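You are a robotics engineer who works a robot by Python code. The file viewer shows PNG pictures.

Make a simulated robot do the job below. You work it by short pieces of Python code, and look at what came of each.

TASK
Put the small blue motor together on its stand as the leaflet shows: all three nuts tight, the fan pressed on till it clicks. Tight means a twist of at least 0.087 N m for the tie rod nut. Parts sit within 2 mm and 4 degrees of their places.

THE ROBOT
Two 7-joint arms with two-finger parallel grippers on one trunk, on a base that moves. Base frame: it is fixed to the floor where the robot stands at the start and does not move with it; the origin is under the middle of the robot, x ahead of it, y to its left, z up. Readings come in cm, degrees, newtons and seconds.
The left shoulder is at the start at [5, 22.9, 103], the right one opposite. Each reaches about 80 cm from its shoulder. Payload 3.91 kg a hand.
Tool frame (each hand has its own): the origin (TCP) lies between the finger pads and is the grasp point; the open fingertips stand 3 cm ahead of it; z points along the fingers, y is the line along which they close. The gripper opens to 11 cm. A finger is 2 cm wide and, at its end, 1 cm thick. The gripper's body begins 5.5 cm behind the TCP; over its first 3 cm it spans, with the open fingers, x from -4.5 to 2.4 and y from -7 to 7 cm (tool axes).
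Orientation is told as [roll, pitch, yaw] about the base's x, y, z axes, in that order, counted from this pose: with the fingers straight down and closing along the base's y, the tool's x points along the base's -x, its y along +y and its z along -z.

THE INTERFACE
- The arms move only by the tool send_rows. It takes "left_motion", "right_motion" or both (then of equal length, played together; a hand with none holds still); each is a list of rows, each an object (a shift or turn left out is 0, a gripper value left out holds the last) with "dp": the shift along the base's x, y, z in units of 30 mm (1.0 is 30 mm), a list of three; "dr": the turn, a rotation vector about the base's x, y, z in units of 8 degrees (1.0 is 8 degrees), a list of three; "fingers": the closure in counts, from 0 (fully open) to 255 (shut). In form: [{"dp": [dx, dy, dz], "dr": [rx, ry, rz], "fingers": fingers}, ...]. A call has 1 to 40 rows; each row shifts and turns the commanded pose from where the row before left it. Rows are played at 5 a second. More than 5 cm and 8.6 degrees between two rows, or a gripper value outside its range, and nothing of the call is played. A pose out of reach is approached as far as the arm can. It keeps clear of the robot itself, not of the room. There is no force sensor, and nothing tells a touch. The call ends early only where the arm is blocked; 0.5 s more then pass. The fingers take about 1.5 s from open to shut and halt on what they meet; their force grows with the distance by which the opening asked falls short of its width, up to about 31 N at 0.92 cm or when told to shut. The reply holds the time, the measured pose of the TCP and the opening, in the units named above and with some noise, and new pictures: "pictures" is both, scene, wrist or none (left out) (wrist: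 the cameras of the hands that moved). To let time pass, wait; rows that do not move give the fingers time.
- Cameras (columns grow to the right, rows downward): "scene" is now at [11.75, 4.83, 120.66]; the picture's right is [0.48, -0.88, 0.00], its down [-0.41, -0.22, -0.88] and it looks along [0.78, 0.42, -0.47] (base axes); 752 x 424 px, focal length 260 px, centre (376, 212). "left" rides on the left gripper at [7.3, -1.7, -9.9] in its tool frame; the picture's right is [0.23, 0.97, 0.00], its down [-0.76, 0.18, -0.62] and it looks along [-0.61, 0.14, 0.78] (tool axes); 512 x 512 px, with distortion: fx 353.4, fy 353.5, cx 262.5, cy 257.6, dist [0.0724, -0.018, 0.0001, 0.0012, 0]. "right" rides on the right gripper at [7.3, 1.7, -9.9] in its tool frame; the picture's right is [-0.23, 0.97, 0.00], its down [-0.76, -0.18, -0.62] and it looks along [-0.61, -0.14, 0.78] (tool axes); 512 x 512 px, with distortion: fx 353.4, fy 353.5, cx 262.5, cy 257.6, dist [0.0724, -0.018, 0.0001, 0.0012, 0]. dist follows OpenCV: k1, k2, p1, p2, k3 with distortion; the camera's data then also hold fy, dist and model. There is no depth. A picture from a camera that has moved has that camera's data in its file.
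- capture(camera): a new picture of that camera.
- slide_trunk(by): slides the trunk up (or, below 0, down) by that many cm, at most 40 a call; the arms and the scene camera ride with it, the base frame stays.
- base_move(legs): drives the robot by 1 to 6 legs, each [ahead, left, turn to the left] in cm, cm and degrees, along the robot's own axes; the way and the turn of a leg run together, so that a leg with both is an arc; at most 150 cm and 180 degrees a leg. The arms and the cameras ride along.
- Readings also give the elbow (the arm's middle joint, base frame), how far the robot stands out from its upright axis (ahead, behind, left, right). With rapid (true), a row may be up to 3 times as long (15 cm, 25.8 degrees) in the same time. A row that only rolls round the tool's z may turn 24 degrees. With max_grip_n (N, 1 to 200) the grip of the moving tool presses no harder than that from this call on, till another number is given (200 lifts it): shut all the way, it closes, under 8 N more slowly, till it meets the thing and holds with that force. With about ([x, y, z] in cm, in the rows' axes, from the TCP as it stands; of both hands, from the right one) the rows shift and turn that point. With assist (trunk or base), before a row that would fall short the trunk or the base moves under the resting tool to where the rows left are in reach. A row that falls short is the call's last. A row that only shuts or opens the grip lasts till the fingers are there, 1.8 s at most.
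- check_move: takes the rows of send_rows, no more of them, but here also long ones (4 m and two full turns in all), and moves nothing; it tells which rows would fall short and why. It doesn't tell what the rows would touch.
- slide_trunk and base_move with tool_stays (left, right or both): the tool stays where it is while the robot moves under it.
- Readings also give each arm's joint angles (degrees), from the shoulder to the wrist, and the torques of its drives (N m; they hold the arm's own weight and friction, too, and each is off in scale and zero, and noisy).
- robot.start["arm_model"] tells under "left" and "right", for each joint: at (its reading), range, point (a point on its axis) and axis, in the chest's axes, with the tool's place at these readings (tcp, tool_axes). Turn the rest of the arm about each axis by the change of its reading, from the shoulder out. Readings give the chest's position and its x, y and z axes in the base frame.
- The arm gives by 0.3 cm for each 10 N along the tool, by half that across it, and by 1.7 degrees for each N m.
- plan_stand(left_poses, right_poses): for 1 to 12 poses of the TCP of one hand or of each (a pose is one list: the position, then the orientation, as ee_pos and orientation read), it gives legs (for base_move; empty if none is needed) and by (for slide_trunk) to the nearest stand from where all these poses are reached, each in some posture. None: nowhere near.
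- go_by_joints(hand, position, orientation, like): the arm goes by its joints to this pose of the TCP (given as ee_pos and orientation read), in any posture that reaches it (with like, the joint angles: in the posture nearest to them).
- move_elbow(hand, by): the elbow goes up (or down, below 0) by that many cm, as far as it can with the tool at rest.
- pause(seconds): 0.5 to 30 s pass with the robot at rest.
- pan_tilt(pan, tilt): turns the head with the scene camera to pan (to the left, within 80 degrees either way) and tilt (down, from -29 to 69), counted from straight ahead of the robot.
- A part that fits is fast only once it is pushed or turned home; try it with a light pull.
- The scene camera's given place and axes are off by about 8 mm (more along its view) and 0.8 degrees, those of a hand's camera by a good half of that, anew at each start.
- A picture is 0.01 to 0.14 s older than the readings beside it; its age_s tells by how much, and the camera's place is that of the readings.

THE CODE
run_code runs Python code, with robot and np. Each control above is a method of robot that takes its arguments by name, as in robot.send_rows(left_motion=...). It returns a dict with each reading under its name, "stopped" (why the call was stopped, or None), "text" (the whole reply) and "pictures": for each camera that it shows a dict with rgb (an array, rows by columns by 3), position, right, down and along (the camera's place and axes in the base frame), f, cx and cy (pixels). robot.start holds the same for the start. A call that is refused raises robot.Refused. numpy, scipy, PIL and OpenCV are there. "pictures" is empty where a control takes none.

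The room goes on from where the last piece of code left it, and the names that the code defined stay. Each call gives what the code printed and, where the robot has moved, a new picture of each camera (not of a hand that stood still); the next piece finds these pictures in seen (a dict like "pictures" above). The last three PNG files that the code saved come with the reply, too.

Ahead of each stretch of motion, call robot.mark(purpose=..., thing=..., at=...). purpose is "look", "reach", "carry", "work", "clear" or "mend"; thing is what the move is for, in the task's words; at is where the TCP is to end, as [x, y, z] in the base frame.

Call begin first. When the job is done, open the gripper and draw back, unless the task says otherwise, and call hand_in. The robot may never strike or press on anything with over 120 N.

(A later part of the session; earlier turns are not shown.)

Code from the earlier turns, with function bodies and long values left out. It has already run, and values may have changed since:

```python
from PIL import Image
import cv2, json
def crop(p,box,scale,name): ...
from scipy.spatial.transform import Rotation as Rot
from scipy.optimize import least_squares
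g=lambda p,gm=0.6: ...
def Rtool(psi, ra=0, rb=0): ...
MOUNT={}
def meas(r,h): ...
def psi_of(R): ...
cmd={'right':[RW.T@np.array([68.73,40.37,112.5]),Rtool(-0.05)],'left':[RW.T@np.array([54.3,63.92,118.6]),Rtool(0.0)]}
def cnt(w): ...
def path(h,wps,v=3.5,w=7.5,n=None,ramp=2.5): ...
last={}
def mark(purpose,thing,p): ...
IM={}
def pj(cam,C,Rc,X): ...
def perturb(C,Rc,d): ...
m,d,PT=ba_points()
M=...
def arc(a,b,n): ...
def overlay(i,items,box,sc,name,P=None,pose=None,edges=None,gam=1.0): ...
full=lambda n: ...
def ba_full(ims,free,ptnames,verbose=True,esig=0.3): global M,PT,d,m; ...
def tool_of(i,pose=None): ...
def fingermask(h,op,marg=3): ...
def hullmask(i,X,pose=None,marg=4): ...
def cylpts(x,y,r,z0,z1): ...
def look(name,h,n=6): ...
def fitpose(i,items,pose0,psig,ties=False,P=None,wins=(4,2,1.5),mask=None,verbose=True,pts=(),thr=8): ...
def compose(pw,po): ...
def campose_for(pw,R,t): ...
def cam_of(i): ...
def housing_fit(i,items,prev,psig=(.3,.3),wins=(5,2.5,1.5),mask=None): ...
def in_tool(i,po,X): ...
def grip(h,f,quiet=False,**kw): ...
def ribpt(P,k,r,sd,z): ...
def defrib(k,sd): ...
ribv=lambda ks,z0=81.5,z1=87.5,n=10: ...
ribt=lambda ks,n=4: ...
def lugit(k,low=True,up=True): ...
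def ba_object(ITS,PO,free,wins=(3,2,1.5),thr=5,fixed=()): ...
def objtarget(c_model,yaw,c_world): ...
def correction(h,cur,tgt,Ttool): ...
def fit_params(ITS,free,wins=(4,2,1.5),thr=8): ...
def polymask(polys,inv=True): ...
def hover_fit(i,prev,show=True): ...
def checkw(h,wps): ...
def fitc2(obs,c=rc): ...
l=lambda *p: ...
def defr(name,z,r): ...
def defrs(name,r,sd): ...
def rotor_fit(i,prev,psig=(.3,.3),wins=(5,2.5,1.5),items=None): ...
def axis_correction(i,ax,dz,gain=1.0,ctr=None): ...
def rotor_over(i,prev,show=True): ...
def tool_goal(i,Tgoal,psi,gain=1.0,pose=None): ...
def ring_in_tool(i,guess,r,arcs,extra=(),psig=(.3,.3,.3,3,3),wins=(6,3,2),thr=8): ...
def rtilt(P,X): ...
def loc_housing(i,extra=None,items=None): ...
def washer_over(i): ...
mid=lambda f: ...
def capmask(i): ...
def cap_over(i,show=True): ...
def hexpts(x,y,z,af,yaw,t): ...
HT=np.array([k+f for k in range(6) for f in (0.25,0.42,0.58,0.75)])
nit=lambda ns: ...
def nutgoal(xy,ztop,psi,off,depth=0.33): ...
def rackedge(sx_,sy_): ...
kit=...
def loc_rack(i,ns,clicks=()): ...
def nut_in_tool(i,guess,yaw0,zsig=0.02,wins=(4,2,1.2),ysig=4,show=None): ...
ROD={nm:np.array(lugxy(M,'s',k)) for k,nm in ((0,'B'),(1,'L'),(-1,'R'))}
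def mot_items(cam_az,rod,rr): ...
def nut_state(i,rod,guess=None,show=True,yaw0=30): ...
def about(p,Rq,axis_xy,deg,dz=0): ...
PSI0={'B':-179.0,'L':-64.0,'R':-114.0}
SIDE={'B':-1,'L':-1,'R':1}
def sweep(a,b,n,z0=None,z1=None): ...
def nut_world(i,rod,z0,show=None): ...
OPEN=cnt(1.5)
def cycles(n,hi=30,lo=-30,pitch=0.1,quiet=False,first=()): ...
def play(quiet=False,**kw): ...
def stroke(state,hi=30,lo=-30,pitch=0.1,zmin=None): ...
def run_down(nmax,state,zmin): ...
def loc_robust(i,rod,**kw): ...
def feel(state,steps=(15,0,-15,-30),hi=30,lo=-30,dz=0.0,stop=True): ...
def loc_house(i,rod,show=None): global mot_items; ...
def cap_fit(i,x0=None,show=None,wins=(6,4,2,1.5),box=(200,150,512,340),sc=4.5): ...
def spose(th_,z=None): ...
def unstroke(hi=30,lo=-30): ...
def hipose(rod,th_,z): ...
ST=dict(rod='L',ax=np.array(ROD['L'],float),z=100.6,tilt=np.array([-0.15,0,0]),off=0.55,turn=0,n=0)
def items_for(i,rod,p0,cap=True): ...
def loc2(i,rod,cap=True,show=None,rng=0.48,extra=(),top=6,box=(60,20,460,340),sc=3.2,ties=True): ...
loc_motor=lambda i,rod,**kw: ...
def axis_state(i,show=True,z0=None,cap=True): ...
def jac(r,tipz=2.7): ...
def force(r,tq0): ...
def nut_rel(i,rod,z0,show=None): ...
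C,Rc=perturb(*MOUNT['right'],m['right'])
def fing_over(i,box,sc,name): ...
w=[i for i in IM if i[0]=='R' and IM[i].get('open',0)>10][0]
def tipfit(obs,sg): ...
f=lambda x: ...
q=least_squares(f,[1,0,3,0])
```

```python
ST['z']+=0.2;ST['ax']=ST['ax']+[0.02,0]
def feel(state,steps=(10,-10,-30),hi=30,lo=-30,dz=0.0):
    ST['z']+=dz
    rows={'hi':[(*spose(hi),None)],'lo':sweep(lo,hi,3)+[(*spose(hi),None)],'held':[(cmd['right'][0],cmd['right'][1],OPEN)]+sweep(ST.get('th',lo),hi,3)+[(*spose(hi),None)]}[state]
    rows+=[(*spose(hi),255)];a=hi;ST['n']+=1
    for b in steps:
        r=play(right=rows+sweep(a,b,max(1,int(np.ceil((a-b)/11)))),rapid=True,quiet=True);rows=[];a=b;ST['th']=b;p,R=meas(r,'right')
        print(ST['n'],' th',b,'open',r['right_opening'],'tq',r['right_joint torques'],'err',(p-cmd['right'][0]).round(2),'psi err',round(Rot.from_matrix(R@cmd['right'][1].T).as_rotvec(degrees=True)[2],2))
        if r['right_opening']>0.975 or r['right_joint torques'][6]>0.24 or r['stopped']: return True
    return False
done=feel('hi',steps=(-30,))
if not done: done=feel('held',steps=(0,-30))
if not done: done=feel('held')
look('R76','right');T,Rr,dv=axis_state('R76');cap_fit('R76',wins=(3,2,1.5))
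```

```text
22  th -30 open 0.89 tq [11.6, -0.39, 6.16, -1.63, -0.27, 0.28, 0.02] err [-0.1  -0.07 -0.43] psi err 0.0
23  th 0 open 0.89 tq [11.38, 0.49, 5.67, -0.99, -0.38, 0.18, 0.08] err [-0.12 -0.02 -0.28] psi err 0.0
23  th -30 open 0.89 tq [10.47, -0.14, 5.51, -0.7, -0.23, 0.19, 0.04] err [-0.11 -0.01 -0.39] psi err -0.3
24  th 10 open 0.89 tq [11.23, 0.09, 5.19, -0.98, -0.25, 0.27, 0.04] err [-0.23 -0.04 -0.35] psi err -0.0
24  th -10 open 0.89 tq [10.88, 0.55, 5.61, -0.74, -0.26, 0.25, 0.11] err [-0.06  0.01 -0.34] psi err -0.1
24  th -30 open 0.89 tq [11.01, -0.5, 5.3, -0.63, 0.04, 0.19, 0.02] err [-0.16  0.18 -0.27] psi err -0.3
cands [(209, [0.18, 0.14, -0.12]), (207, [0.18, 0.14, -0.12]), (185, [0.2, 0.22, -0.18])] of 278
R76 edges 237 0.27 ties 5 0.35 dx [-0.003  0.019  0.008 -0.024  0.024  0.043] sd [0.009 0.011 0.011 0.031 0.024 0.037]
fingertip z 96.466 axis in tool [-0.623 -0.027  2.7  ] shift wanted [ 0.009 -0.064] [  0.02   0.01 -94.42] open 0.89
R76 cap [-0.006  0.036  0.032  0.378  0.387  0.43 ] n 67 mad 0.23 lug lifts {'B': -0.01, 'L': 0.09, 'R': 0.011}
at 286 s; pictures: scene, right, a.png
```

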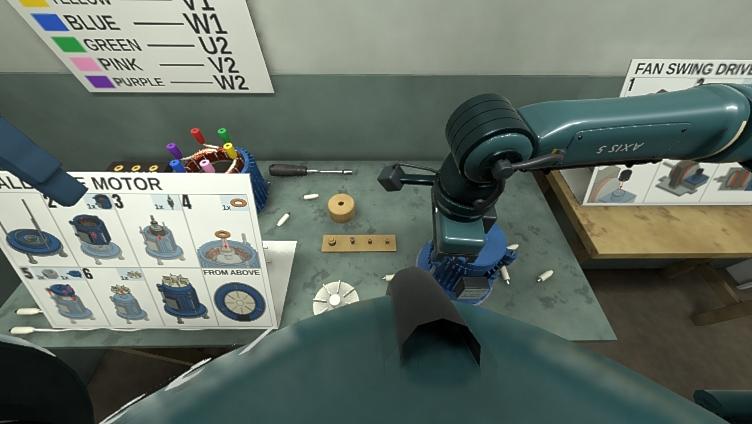

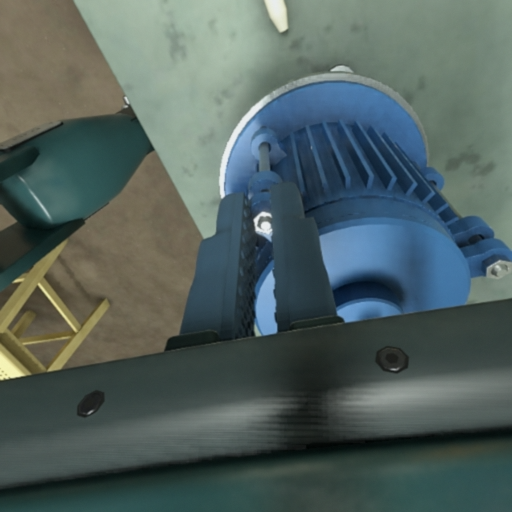

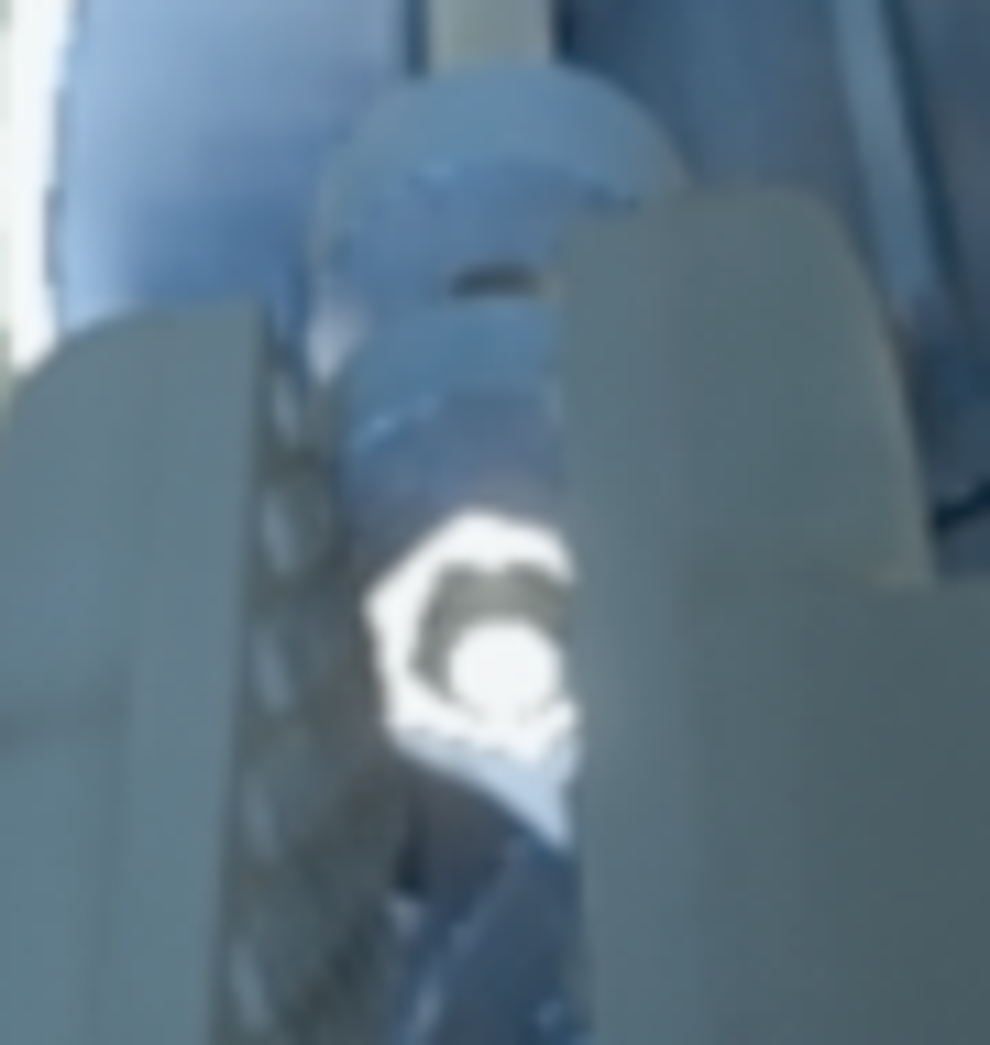

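```python
print(last['r']['chest position'])
def feel(state,steps=(10,-10,-30),hi=30,lo=-30,dz=0.0,othr=0.95):
    ST['z']+=dz
    rows={'hi':[(*spose(hi),None)],'lo':sweep(lo,hi,3)+[(*spose(hi),None)],'held':[(cmd['right'][0],cmd['right'][1],OPEN)]+sweep(ST.get('th',lo),hi,3)+[(*spose(hi),None)]}[state]
    rows+=[(*spose(hi),255)];a=hi;ST['n']+=1
    for b in steps:
        r=play(right=rows+sweep(a,b,max(1,int(np.ceil((a-b)/11)))),rapid=True,quiet=True);rows=[];a=b;ST['th']=b;p,R=meas(r,'right')
        print(ST['n'],' th',b,'open',r['right_opening'],'tq',r['right_joint torques'],'err',(p-cmd['right'][0]).round(2),'psi err',round(Rot.from_matrix(R@cmd['right'][1].T).as_rotvec(degrees=True)[2],2))
        if r['right_opening']>othr or r['right_joint torques'][6]>0.24 or r['stopped']: return True
    return False
for k in range(2):
    done=feel('held')
    if done: break
look('R77','right');T,Rr,dv=axis_state('R77',cap=False);cap_fit('R77',wins=(3,2,1.5));loc2('R71','L',cap=False);cap_fit('R71',wins=(3,2,1.5))
```

```text
[36.48, 26.36, 120.27]
25  th 10 open 0.89 tq [11.36, -1.2, 5.07, -0.22, 0.04, -0.38, 0.18] err [-0.25 -0.05 -0.42] psi err -0.1
25  th -10 open 0.98 tq [11.81, 0.49, 4.91, -0.73, -0.22, 0.4, 0.21] err [-0.08  0.07 -0.35] psi err 0.4
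cands [(159, [-0.15, 0.01, 0.01]), (125, [-0.24, 0.3, -0.07]), (124, [-0.24, 0.3, -0.07])] of 179
R77 edges 178 0.19 ties 10 0.28 dx [-0.001  0.006  0.     0.064  0.107  0.078] sd [0.009 0.014 0.012 0.04  0.022 0.034]
fingertip z 96.514 axis in tool [-0.627 -0.02   2.7  ] shift wanted [ 0.038 -0.059] [ -0.23  -0.01 -73.71] open 0.98
R77 cap [-0.034 -0.005  0.074 -0.292  0.489  0.628] n 22 mad 0.1 lug lifts {'B': 0.018, 'L': 0.069, 'R': 0.126}
cands [(179, [-0.02, 0.13, 0.01]), (178, [-0.02, 0.13, 0.01]), (149, [-0.05, 0.32, -0.06])] of 199
R71 edges 197 0.17 ties 5 0.1 dx [-0.004 -0.    -0.     0.016  0.076 -0.   ] sd [0.009 0.012 0.011 0.034 0.025 0.028]
R71 cap [ 0.021  0.058  0.038  0.141 -0.061  0.943] n 71 mad 0.22 lug lifts {'B': 0.045, 'L': 0.049, 'R': 0.021}
at 290 s; pictures: scene, right, a.png
```

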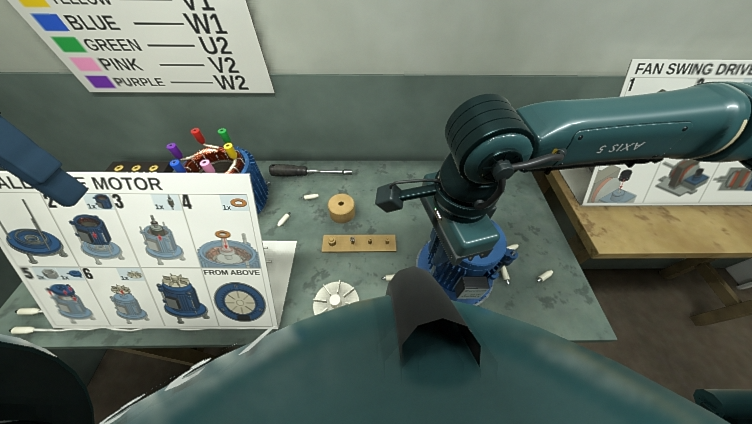

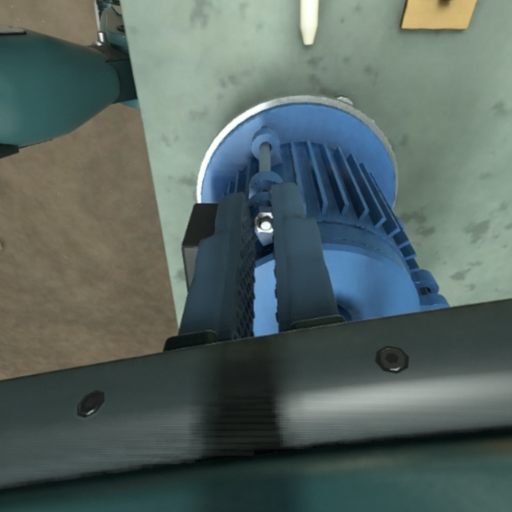

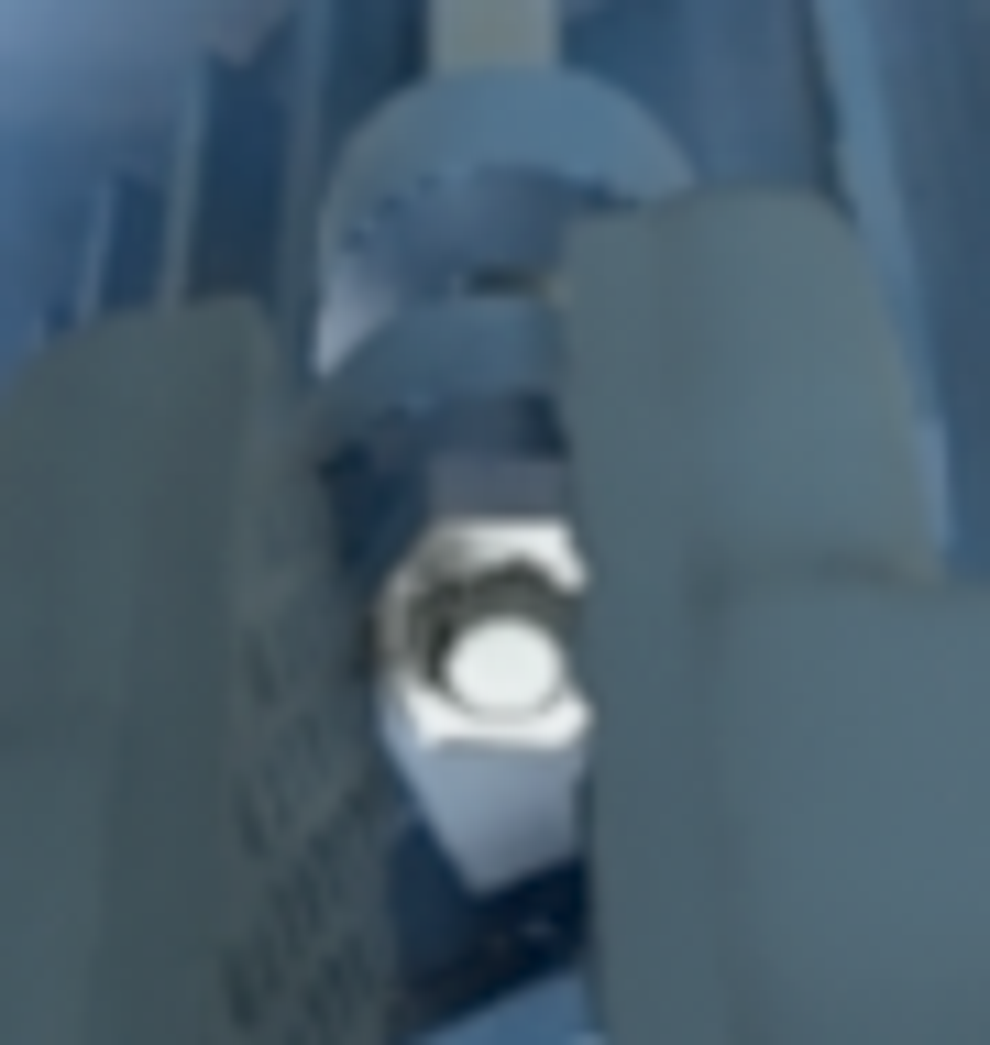

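```python
def tqavg(n=8):
    v=[];ps_=[]
    for k in range(n):
        r=robot.pause(seconds=0.5);v.append(r['right_joint torques']+[r['right_opening'],r['right_joint angles'][6]]);ps_.append(psi_of(meas(r,'right')[1])[2])
    last['r']=r;v=np.array(v);print('mean',v.mean(0).round(3),'sd',v.std(0).round(2),'psi',round(np.mean(ps_),2));return v.mean(0)
a=tqavg()
r=grip('right',OPEN,quiet=True)
b=tqavg();print('twist',a[6]-b[6])
look('R78','right');T,Rr,dv=axis_state('R78',z0=96.53,cap=False);nut_rel('R78','L',96.53)
```

```text
mean [ 11.065  -0.438   5.119  -0.514   0.139   0.162   0.115   0.98  -10.025] sd [0.28 0.37 0.15 0.19 0.04 0.03 0.04 0.   0.04] psi -74.0
mean [ 11.139  -0.52    5.156  -0.2     0.07    0.118   0.03    1.49  -10.   ] sd [0.18 0.35 0.23 0.19 0.05 0.03 0.03 0.   0.  ] psi -74.0
twist 0.085
cands [(154, [-0.02, 0.14, -0.02]), (154, [-0.03, 0.14, -0.02]), (121, [-0.08, 0.36, -0.1])] of 175
R78 edges 172 0.18 ties 11 0.26 dx [ 0.003  0.006  0.002  0.05  -0.064  0.031] sd [0.009 0.014 0.011 0.037 0.022 0.03 ]
fingertip z 96.514 axis in tool [-0.626 -0.019  2.7  ] shift wanted [ 0.039 -0.058] [ -0.18   0.   -74.09] open 1.49
nut top 96.551 gap over lug 0.021 flats 25.1 n 23 mad 0.25
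R78 world z 96.551 rel [73.072  5.926 96.564 29.398  0.193  0.955] dxy [-0.005  0.01 ] [24, 20]
at 298 s; pictures: scene, right, a.png
```

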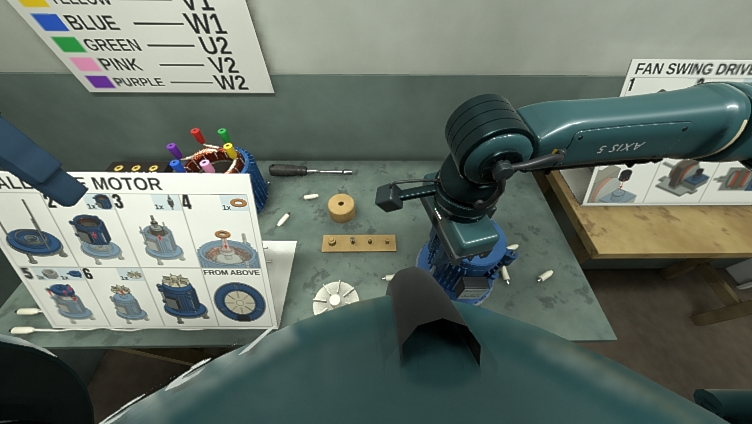

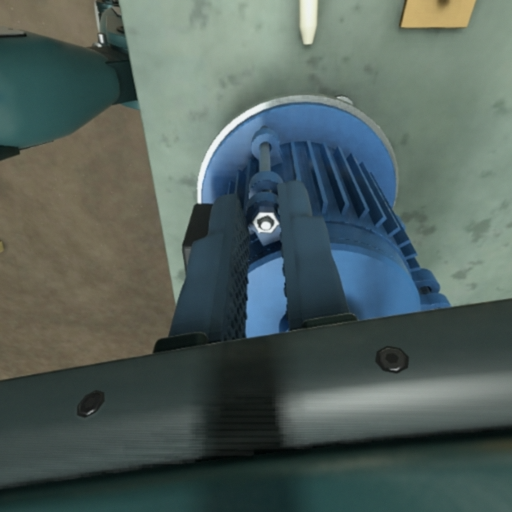

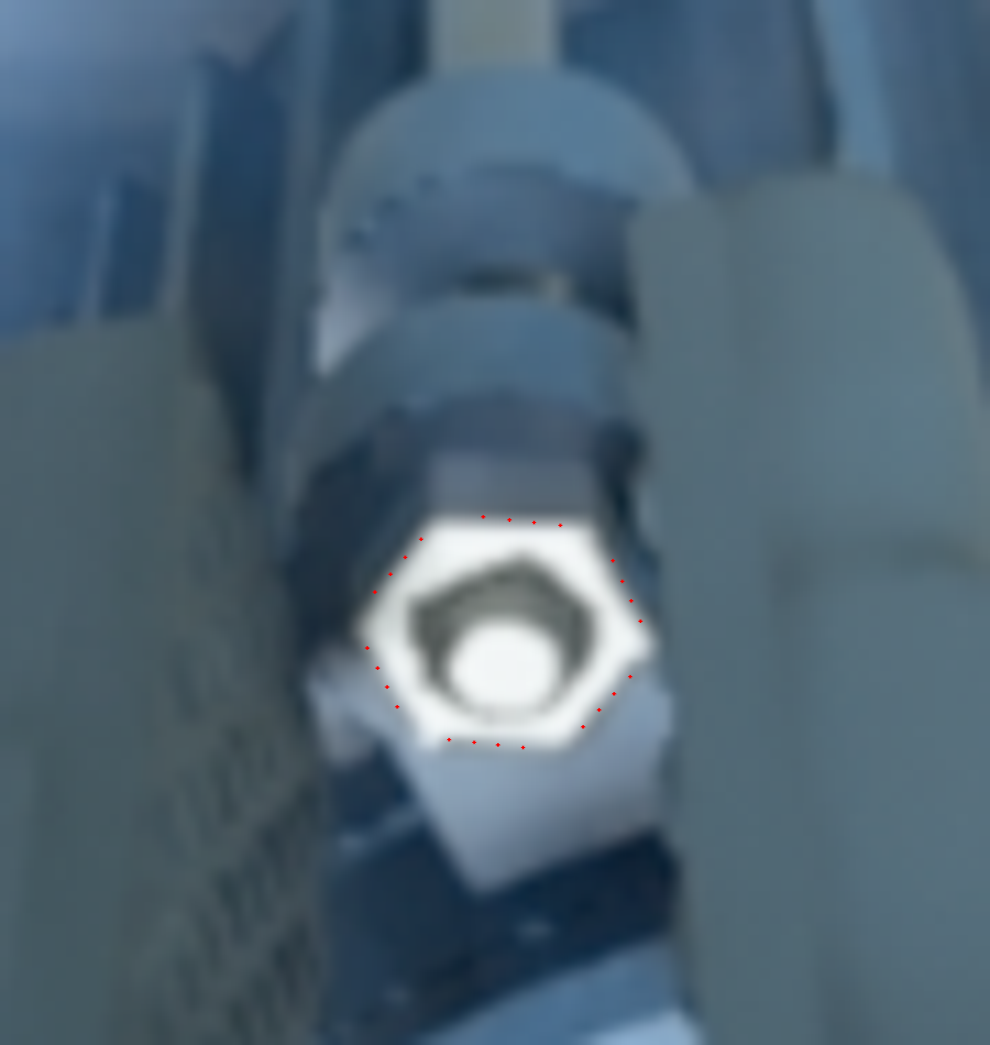

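```python
ST['z']-=0.1;ST['ax']=ST['ax']+[0.03,-0.04]
def rd(r,tag=''):
    p,R=meas(r,'right');print(tag,'open',r['right_opening'],'tq',r['right_joint torques'],'err',(p-cmd['right'][0]).round(2),'psi',psi_of(R)[2].round(1))
r=play(right=[(*spose(3),None),(*spose(3),None),(*spose(3),255)],rapid=True,quiet=True);rd(r,'grip')
r=play(right=[(*spose(-7),None)],rapid=True,quiet=True);rd(r,'-7');a=tqavg(6)
look('R79','right');crop(g(IM['R79'],0.8),(220,165,310,260),11,'b.png')
```

```text
grip open 0.89 tq [10.5, 0.31, 4.56, -0.38, 0.18, 0.23, 0.11] err [-0.18 -0.08 -0.4 ] psi -61.0
-7 open 0.95 tq [11.48, 0.38, 5.49, -1.2, -0.08, 0.21, 0.3] err [-0.12 -0.1  -0.35] psi -70.8
mean [ 11.567  -0.065   5.333  -1.057  -0.247   0.128   0.165   0.95  -13.35 ] sd [0.23 0.26 0.26 0.15 0.05 0.09 0.07 0.   0.05] psi -71.0
at 303 s; pictures: scene, right, b.png
```

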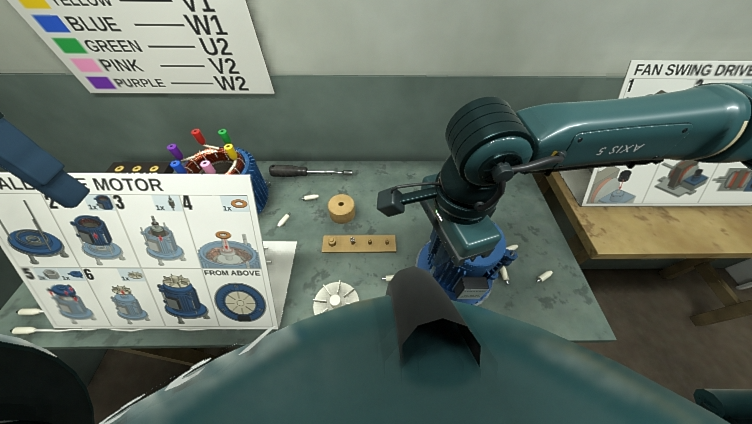

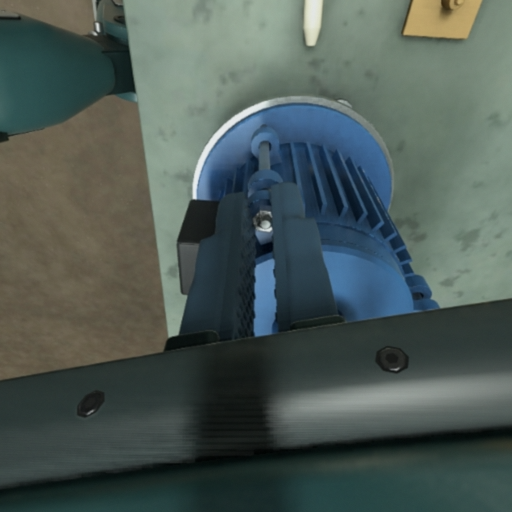

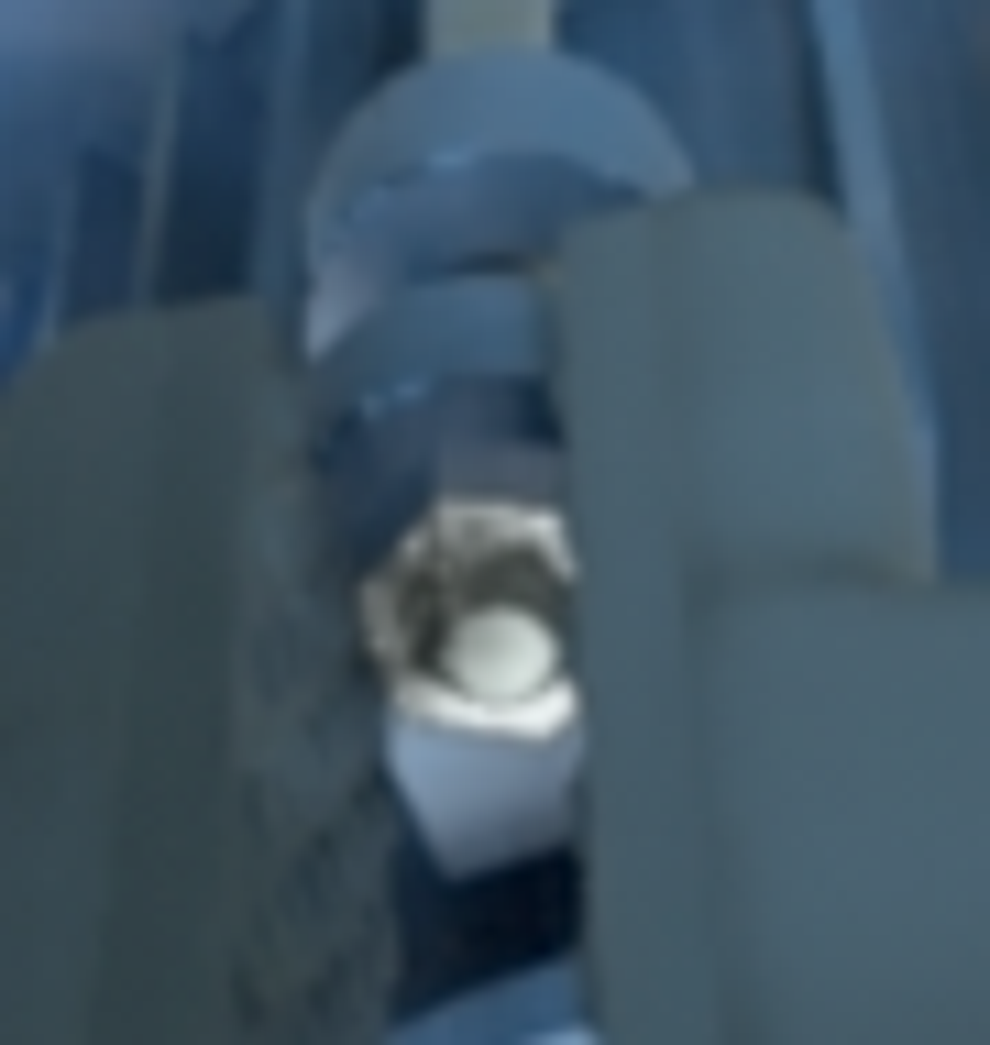

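```python
r=play(right=[(*spose(-15),None)],rapid=True,quiet=True);rd(r,'-15');a=tqavg(4)
r=grip('right',OPEN,quiet=True);b=tqavg(4)
look('R80','right');T,Rr,dv=axis_state('R80',z0=96.53,cap=False);nut_rel('R80','L',96.53)
look('S80','scene')
```

```text
-15 open 0.98 tq [11.32, -0.75, 5.68, -0.51, -0.09, -0.3, 0.15] err [-0.13  0.01 -0.35] psi -79.0
mean [11.36  -1.205  5.655 -0.402 -0.07  -0.458  0.138  0.98  -5.2  ] sd [0.31 0.27 0.16 0.17 0.09 0.05 0.06 0.   0.  ] psi -79.1
mean [11.215 -0.41   5.022 -0.178  0.08   0.115  0.065  1.49  -5.1  ] sd [0.22 0.39 0.1  0.08 0.03 0.01 0.02 0.   0.  ] psi -79.1
cands [(157, [-0.19, 0.06, 0.01]), (157, [-0.19, 0.06, 0.01]), (156, [-0.19, 0.06, 0.01])] of 180
R80 edges 173 0.19 ties 9 0.19 dx [ 0.014  0.015  0.017  0.095 -0.055  0.056] sd [0.011 0.014 0.013 0.04  0.025 0.031]
fingertip z 96.436 axis in tool [-0.579 -0.04   2.701] shift wanted [ 0.003 -0.019] [ -0.21  -0.12 -79.17] open 1.49
nut top 96.565 gap over lug 0.035 flats 30.4 n 24 mad 0.22
R80 world z 96.565 rel [73.073  5.928 96.57  27.663  0.197  0.956] dxy [-0.004  0.013] [24, 20]
at 308 s; pictures: scene, right, a.png
```

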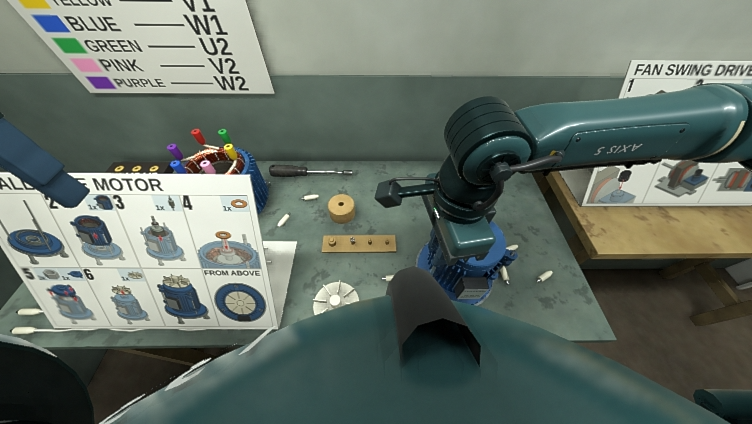

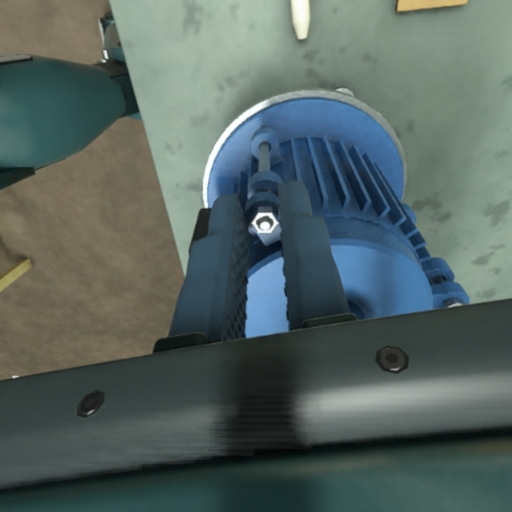

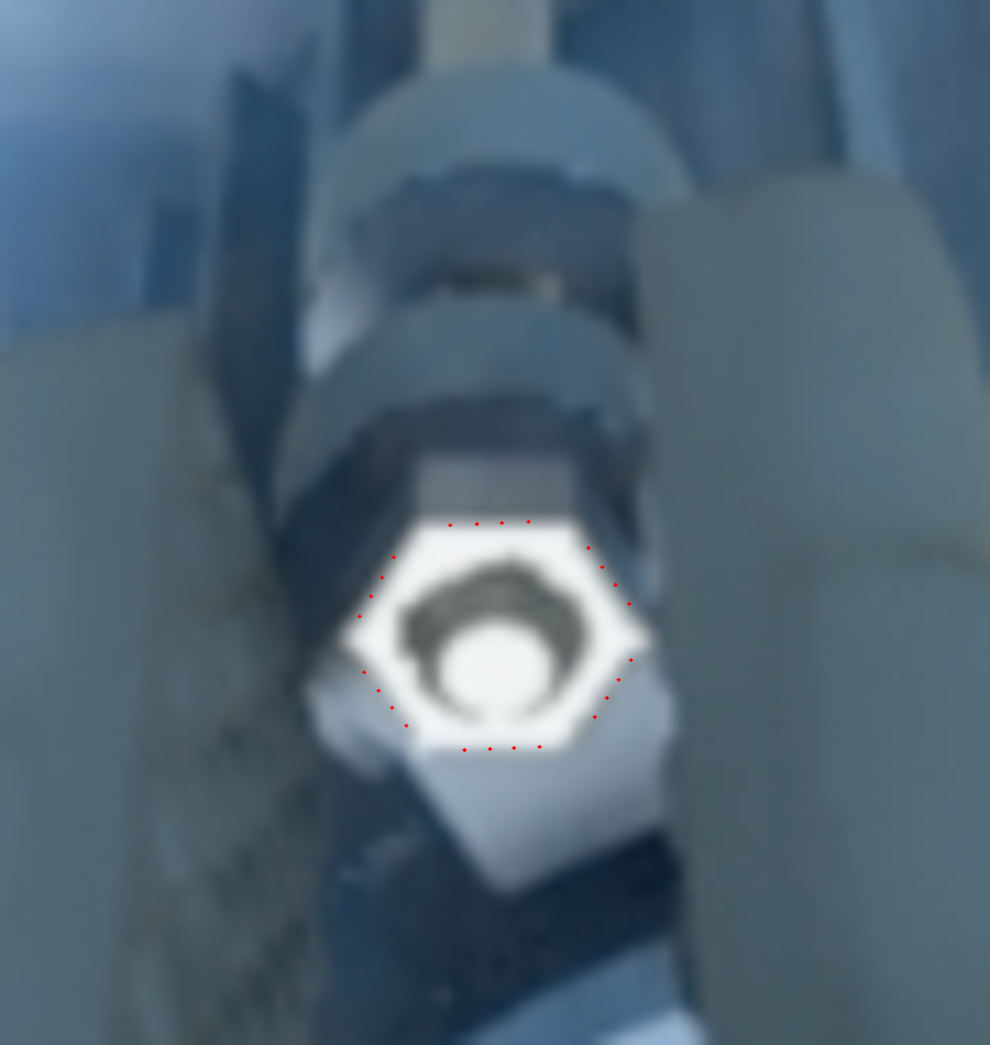

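```python
ST_L=dict(ST)
n3=(M['n3x'],M['n3y']);ps=-58.7
G=nutgoal(n3,M['nz'],ps,+0.40,depth=0.27);print(G)
c=cmd['right'][0]
wp=[(c+[0,0.1,1.5],Rtool(-78),None),(np.array([75.5,10.5,101.5]),Rtool(-73),None),(np.array([81.5,18.5,96]),Rtool(-64),cnt(2.0)),(G+[0,0,6.5],Rtool(ps),cnt(2.2)),(G+[0,0,2.7],Rtool(ps),None)]
def hipose(rod,th_,z,off=0.58):
    R=Rtool(PSI0[rod]+th_);return np.r_[np.array(ROD[rod])-(R@[SIDE[rod]*off,-0.03,0])[:2],z],R
checkw('right',[w[:2] for w in wp]+[(G,Rtool(ps)),(G+[0,0,10],Rtool(-62)),(np.array([80,10,104]),Rtool(-70)),hipose('R',30,104),hipose('R',30,99.5),hipose('R',-30,99.5)])
mark('reach','third tie rod nut',G)
r=play(right=path('right',wp,v=3.0))
look('R81','right');loc_rack('R81',['n3']);T,Rr=tool_of('R81');print(T.round(3),psi_of(Rr).round(2),'goal',G.round(3))
overlay('R81',kit+nit(['n3']),(130,60,400,300),4,'a.png',edges=last['es'])
```

```text
[84.206 20.987 84.879]
every row is in reach
right ab [84.16 21.07 87.17] ori [ -0.4   0.  -58.5] err [-0.05  0.08 -0.41] [-0.2  0.3  0.2] open 2.1 
   q [77.4, 2.8, -100.5, 81.2, -100.8, 77.5, -40.9] tq [14.6, -1.45, 5.78, 0.95, 0.03, 0.11, 0.09] elbow [ 78.  -7. 113.]
t 311.0 stopped None chest [ 42.4  15.1 120.4]
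R81 edges 77 0.15 ties 9 0.26 dx [-0.02   0.01   0.025  0.003  0.04   0.025] sd [0.017 0.014 0.012 0.045 0.048 0.035]
coarse [-0.065  0.006 -0.125  0.015 -0.005  0.009]
[84.115 21.041 87.171] [ -0.31  -0.02 -58.61] goal [84.206 20.987 84.879]
at 311 s; pictures: scene, right, a.png
```

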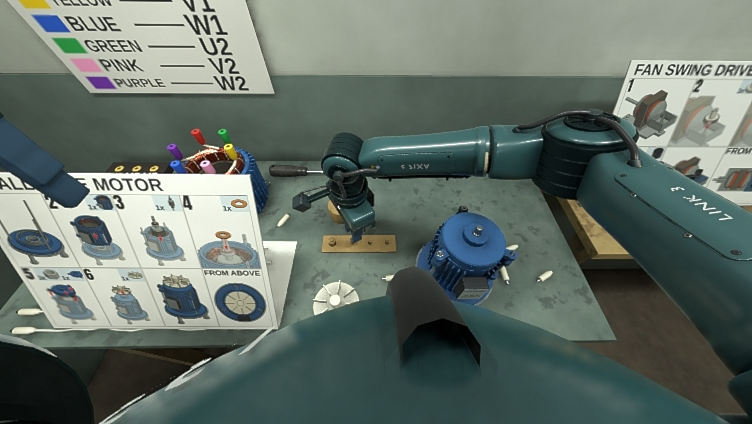

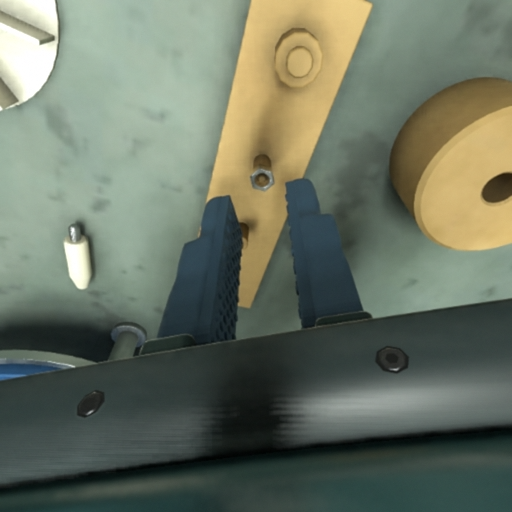

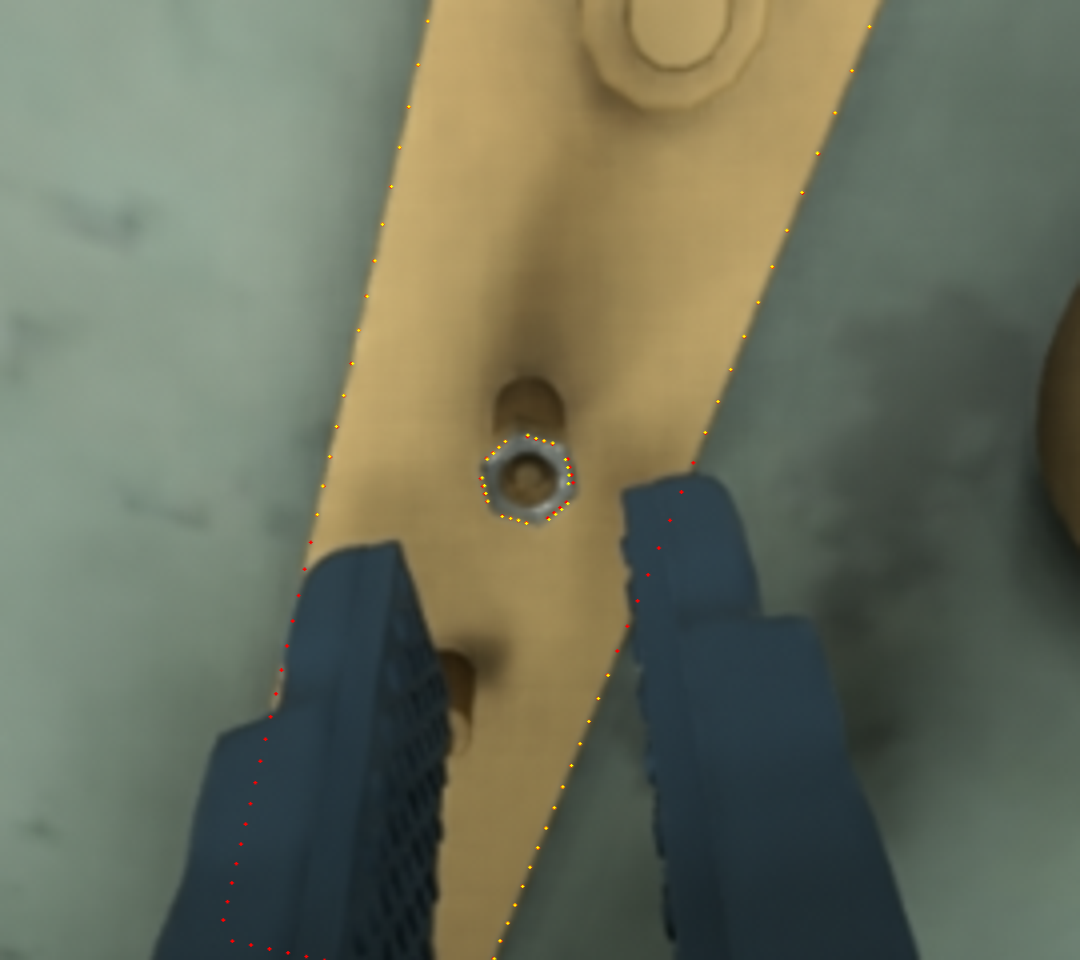

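```python
p,R=tool_goal('R81',G+[0,0,0.03],ps);print(p)
r=play(right=path('right',[(p,R,cnt(1.7))],v=1.0))
look('R82','right');loc_rack('R82',['n3']);T,Rr=tool_of('R82');nt=Rr.T@(np.r_[n3,M['nz']]-T);print(T.round(3),psi_of(Rr).round(2),'goal',G.round(3),'nut in tool',nt.round(3))
crop(g(IM['R82'],0.8),(220,155,310,250),11,'a.png')
```

```text
[84.298 20.932 85.318]
right ab [84.35 20.94 84.92] ori [  0.1   0.3 -58.5] err [ 0.05  0.01 -0.4 ] [0.1 0.3 0.3] open 1.74 
   q [75.2, 2.6, -102.0, 79.4, -102.6, 75.0, -41.5] tq [14.12, -1.73, 5.94, 0.86, 0.13, 0.15, 0.05] elbow [ 77.  -7. 112.]
t 312.4 stopped None chest [ 42.4  15.1 120.4]
R82 edges 76 0.13 ties 4 0.49 dx [-0.026  0.004  0.018 -0.009  0.068  0.055] sd [0.022 0.013 0.013 0.049 0.076 0.048]
coarse [-0.117 -0.102  0.072  0.008  0.007 -0.015]
[84.196 20.923 84.877] [  0.19   0.2  -58.67] goal [84.206 20.987 84.879] nut in tool [ 0.44  -0.006  2.729]
at 312 s; pictures: scene, right, a.png
```

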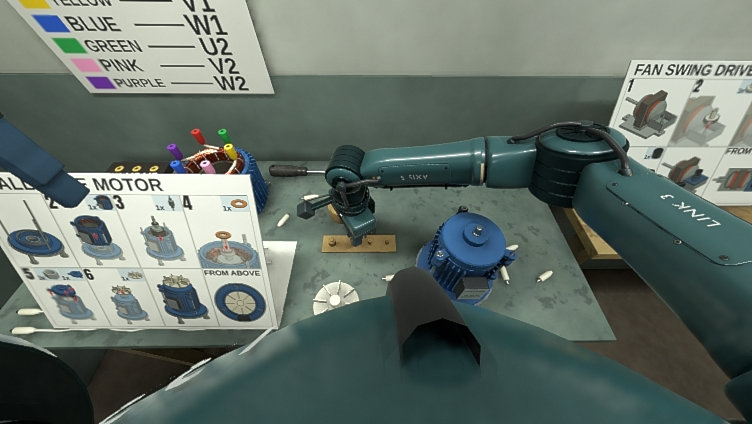

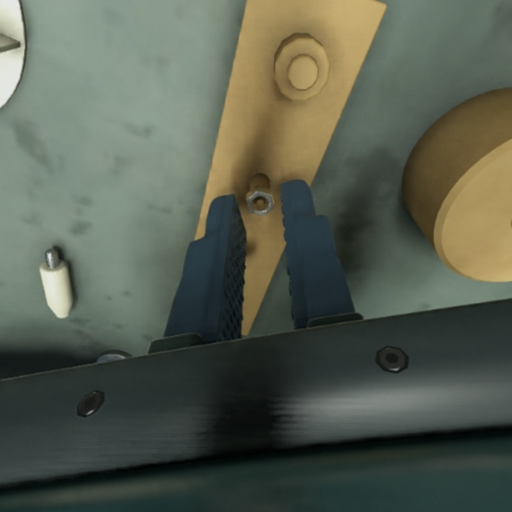

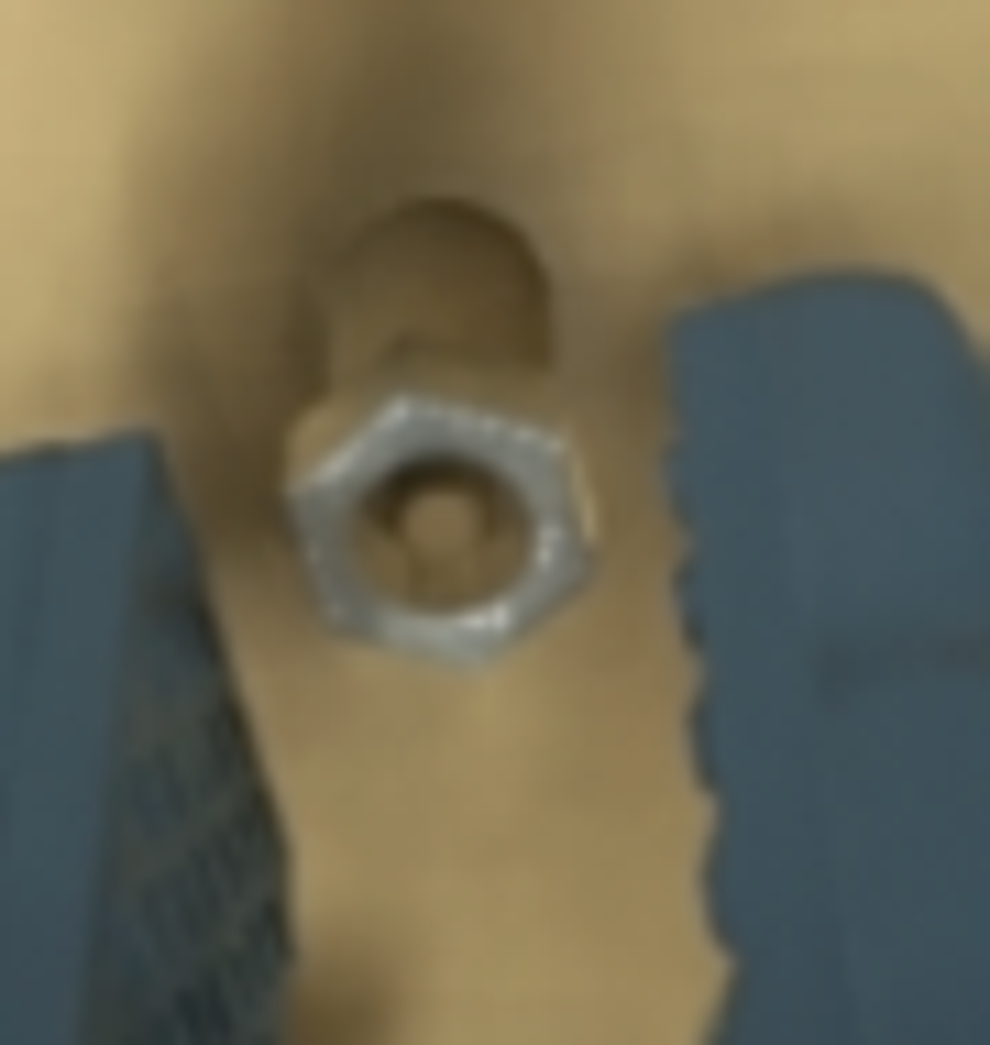

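```python
r=grip('right',255,max_grip_n=15)
mark('carry','third tie rod nut',hipose('R',30,99.8,0.44)[0])
r=play(right=path('right',[(cmd['right'][0]+[0,0,2.0],cmd['right'][1],None)],v=1.0))
look('R83','right');x=nut_in_tool('R83',[0.44,-0.04,2.729],30);NT=x[:3].copy()
overlay('R83',[('_h',HT),('_o',full(16))],(225,160,305,250),11,'a.png',P=dict(zip('xyzwuv',x)),pose=perturb(*MOUNT['right'],m['right']))
```

```text
right ab [84.35 20.93 84.91] ori [  0.1   0.2 -59.1] err [ 0.05 -0.   -0.41] [ 0.   0.3 -0.3] open 0.93 
   q [75.2, 2.6, -101.9, 79.4, -102.7, 75.0, -41.0] tq [14.13, -2.11, 5.97, 0.5, 0.11, 0.07, 0.04] elbow [ 77.  -7. 112.]
t 313.3 stopped None chest [ 42.4  15.1 120.4]
right ab [84.22 20.76 87.04] ori [  0.2   0.2 -59.1] err [-0.08 -0.17 -0.28] [ 0.1  0.2 -0.3] open 0.93 
   q [77.1, 3.3, -100.6, 81.5, -101.3, 76.8, -40.3] tq [14.1, -1.68, 5.98, 0.67, 0.17, 0.14, 0.0] elbow [ 78.  -8. 113.]
t 314.4 stopped None chest [ 42.4  15.1 120.4]
R83 nut [ 0.397 -0.019  2.728 29.669  3.845  6.324] n 23 mad 0.37
at 314 s; pictures: scene, right, a.png
```

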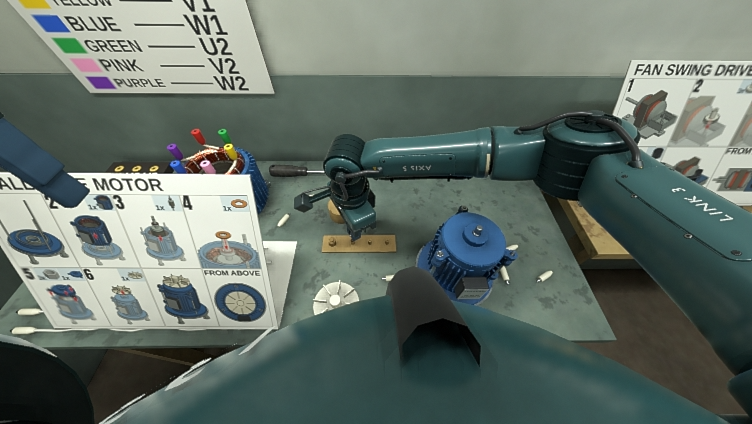

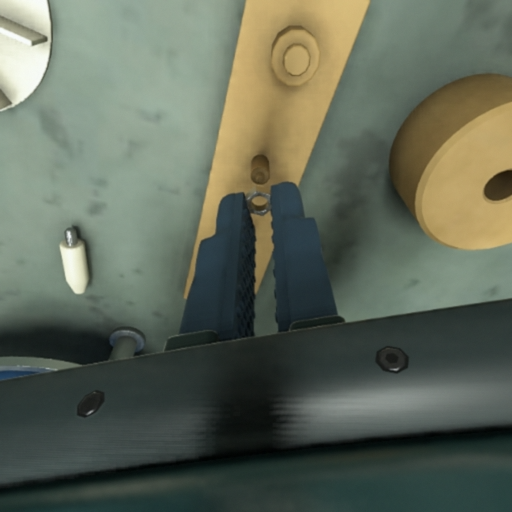

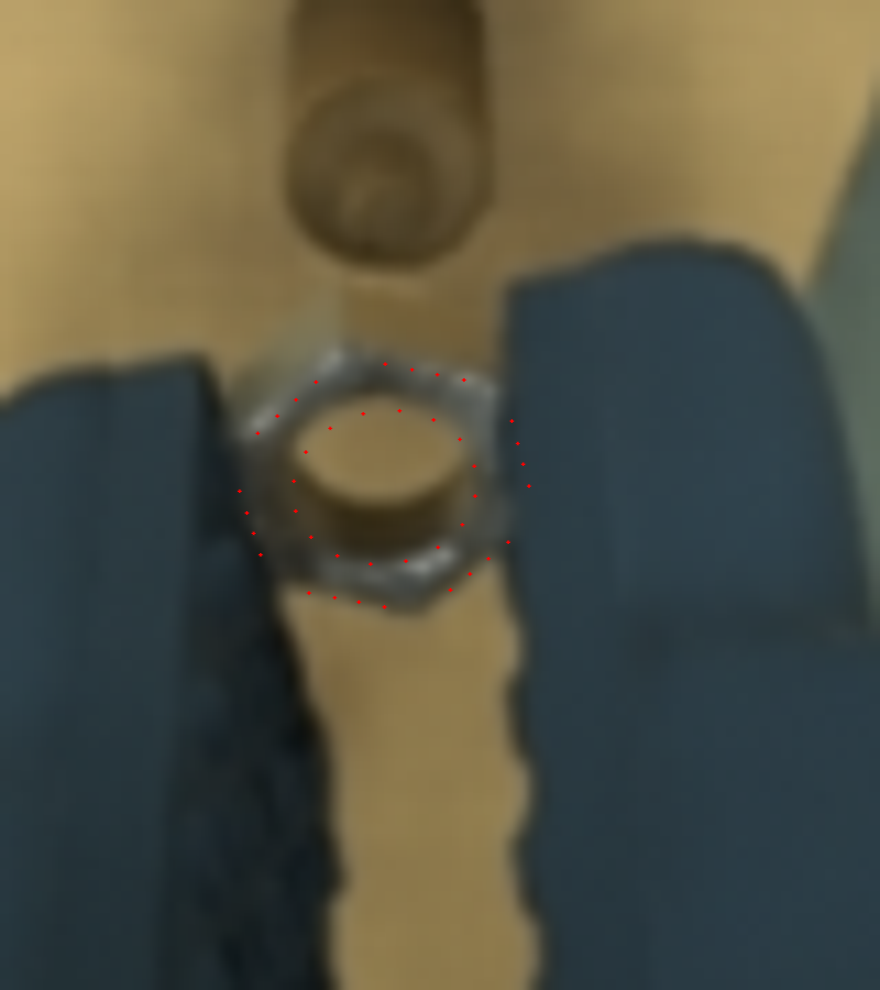

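```python
ST=dict(rod='R',ax=np.array(ROD['R'],float)+[0.1,0],z=101.6,tilt=np.array([0.0,0,0]),off=0.43,turn=0,n=0)
H=spose(30);print(H[0])
wp=[(np.array([83.6,19.5,94]),Rtool(-61),None),(np.array([81.0,12,103.5]),Rtool(-68),None),(np.array([78.0,4.5,105.3]),Rtool(-74),None),(np.array([74.3,-3.8,105.0]),Rtool(-82),None),(H[0]+[0,0,1.6],H[1],None),(H[0],H[1],None)]
r=play(right=path('right',wp,v=3.0,ramp=3))
look('R84','right');crop(g(IM['R84'],0.8),(200,120,330,260),8,'a.png')
T,Rr=loc2('R84','R',show='b.png',box=(0,0,512,400),sc=2.6)
print('nut top - rod tip',(T+Rr@NT-np.r_[ROD['R'],M['rodz']]).round(3),psi_of(Rr).round(2),T.round(3))
```

```text
[ 73.463  -6.106 101.6  ]
right ab [ 73.39  -6.26 101.24] ori [ -0.1  -0.2 -83.9] err [-0.08 -0.16 -0.36] [-0.2  0.1  0.1] open 0.93 
   q [88.3, 62.5, -89.0, 137.0, -91.0, 90.4, -21.7] tq [9.1, -0.54, 4.73, -0.52, 0.13, 0.22, 0.11] elbow [ 63. -34. 120.]
t 318.3 stopped None chest [ 42.4  14.9 120.5]
cands [(127, [0.26, 0.1, -0.34]), (125, [0.26, 0.16, -0.34]), (90, [0.09, -0.02, -0.13])] of 140
R84 edges 115 0.4 ties 17 0.14 dx [-0.116 -0.034 -0.141 -0.186 -0.056  0.204] sd [0.011 0.006 0.011 0.031 0.02  0.055]
nut top - rod tip [ 0.088 -0.002  1.399] [  0.07  -0.36 -84.06] [ 73.432  -6.06  100.91 ]
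at 318 s; pictures: scene, right, a.png, b.png
```

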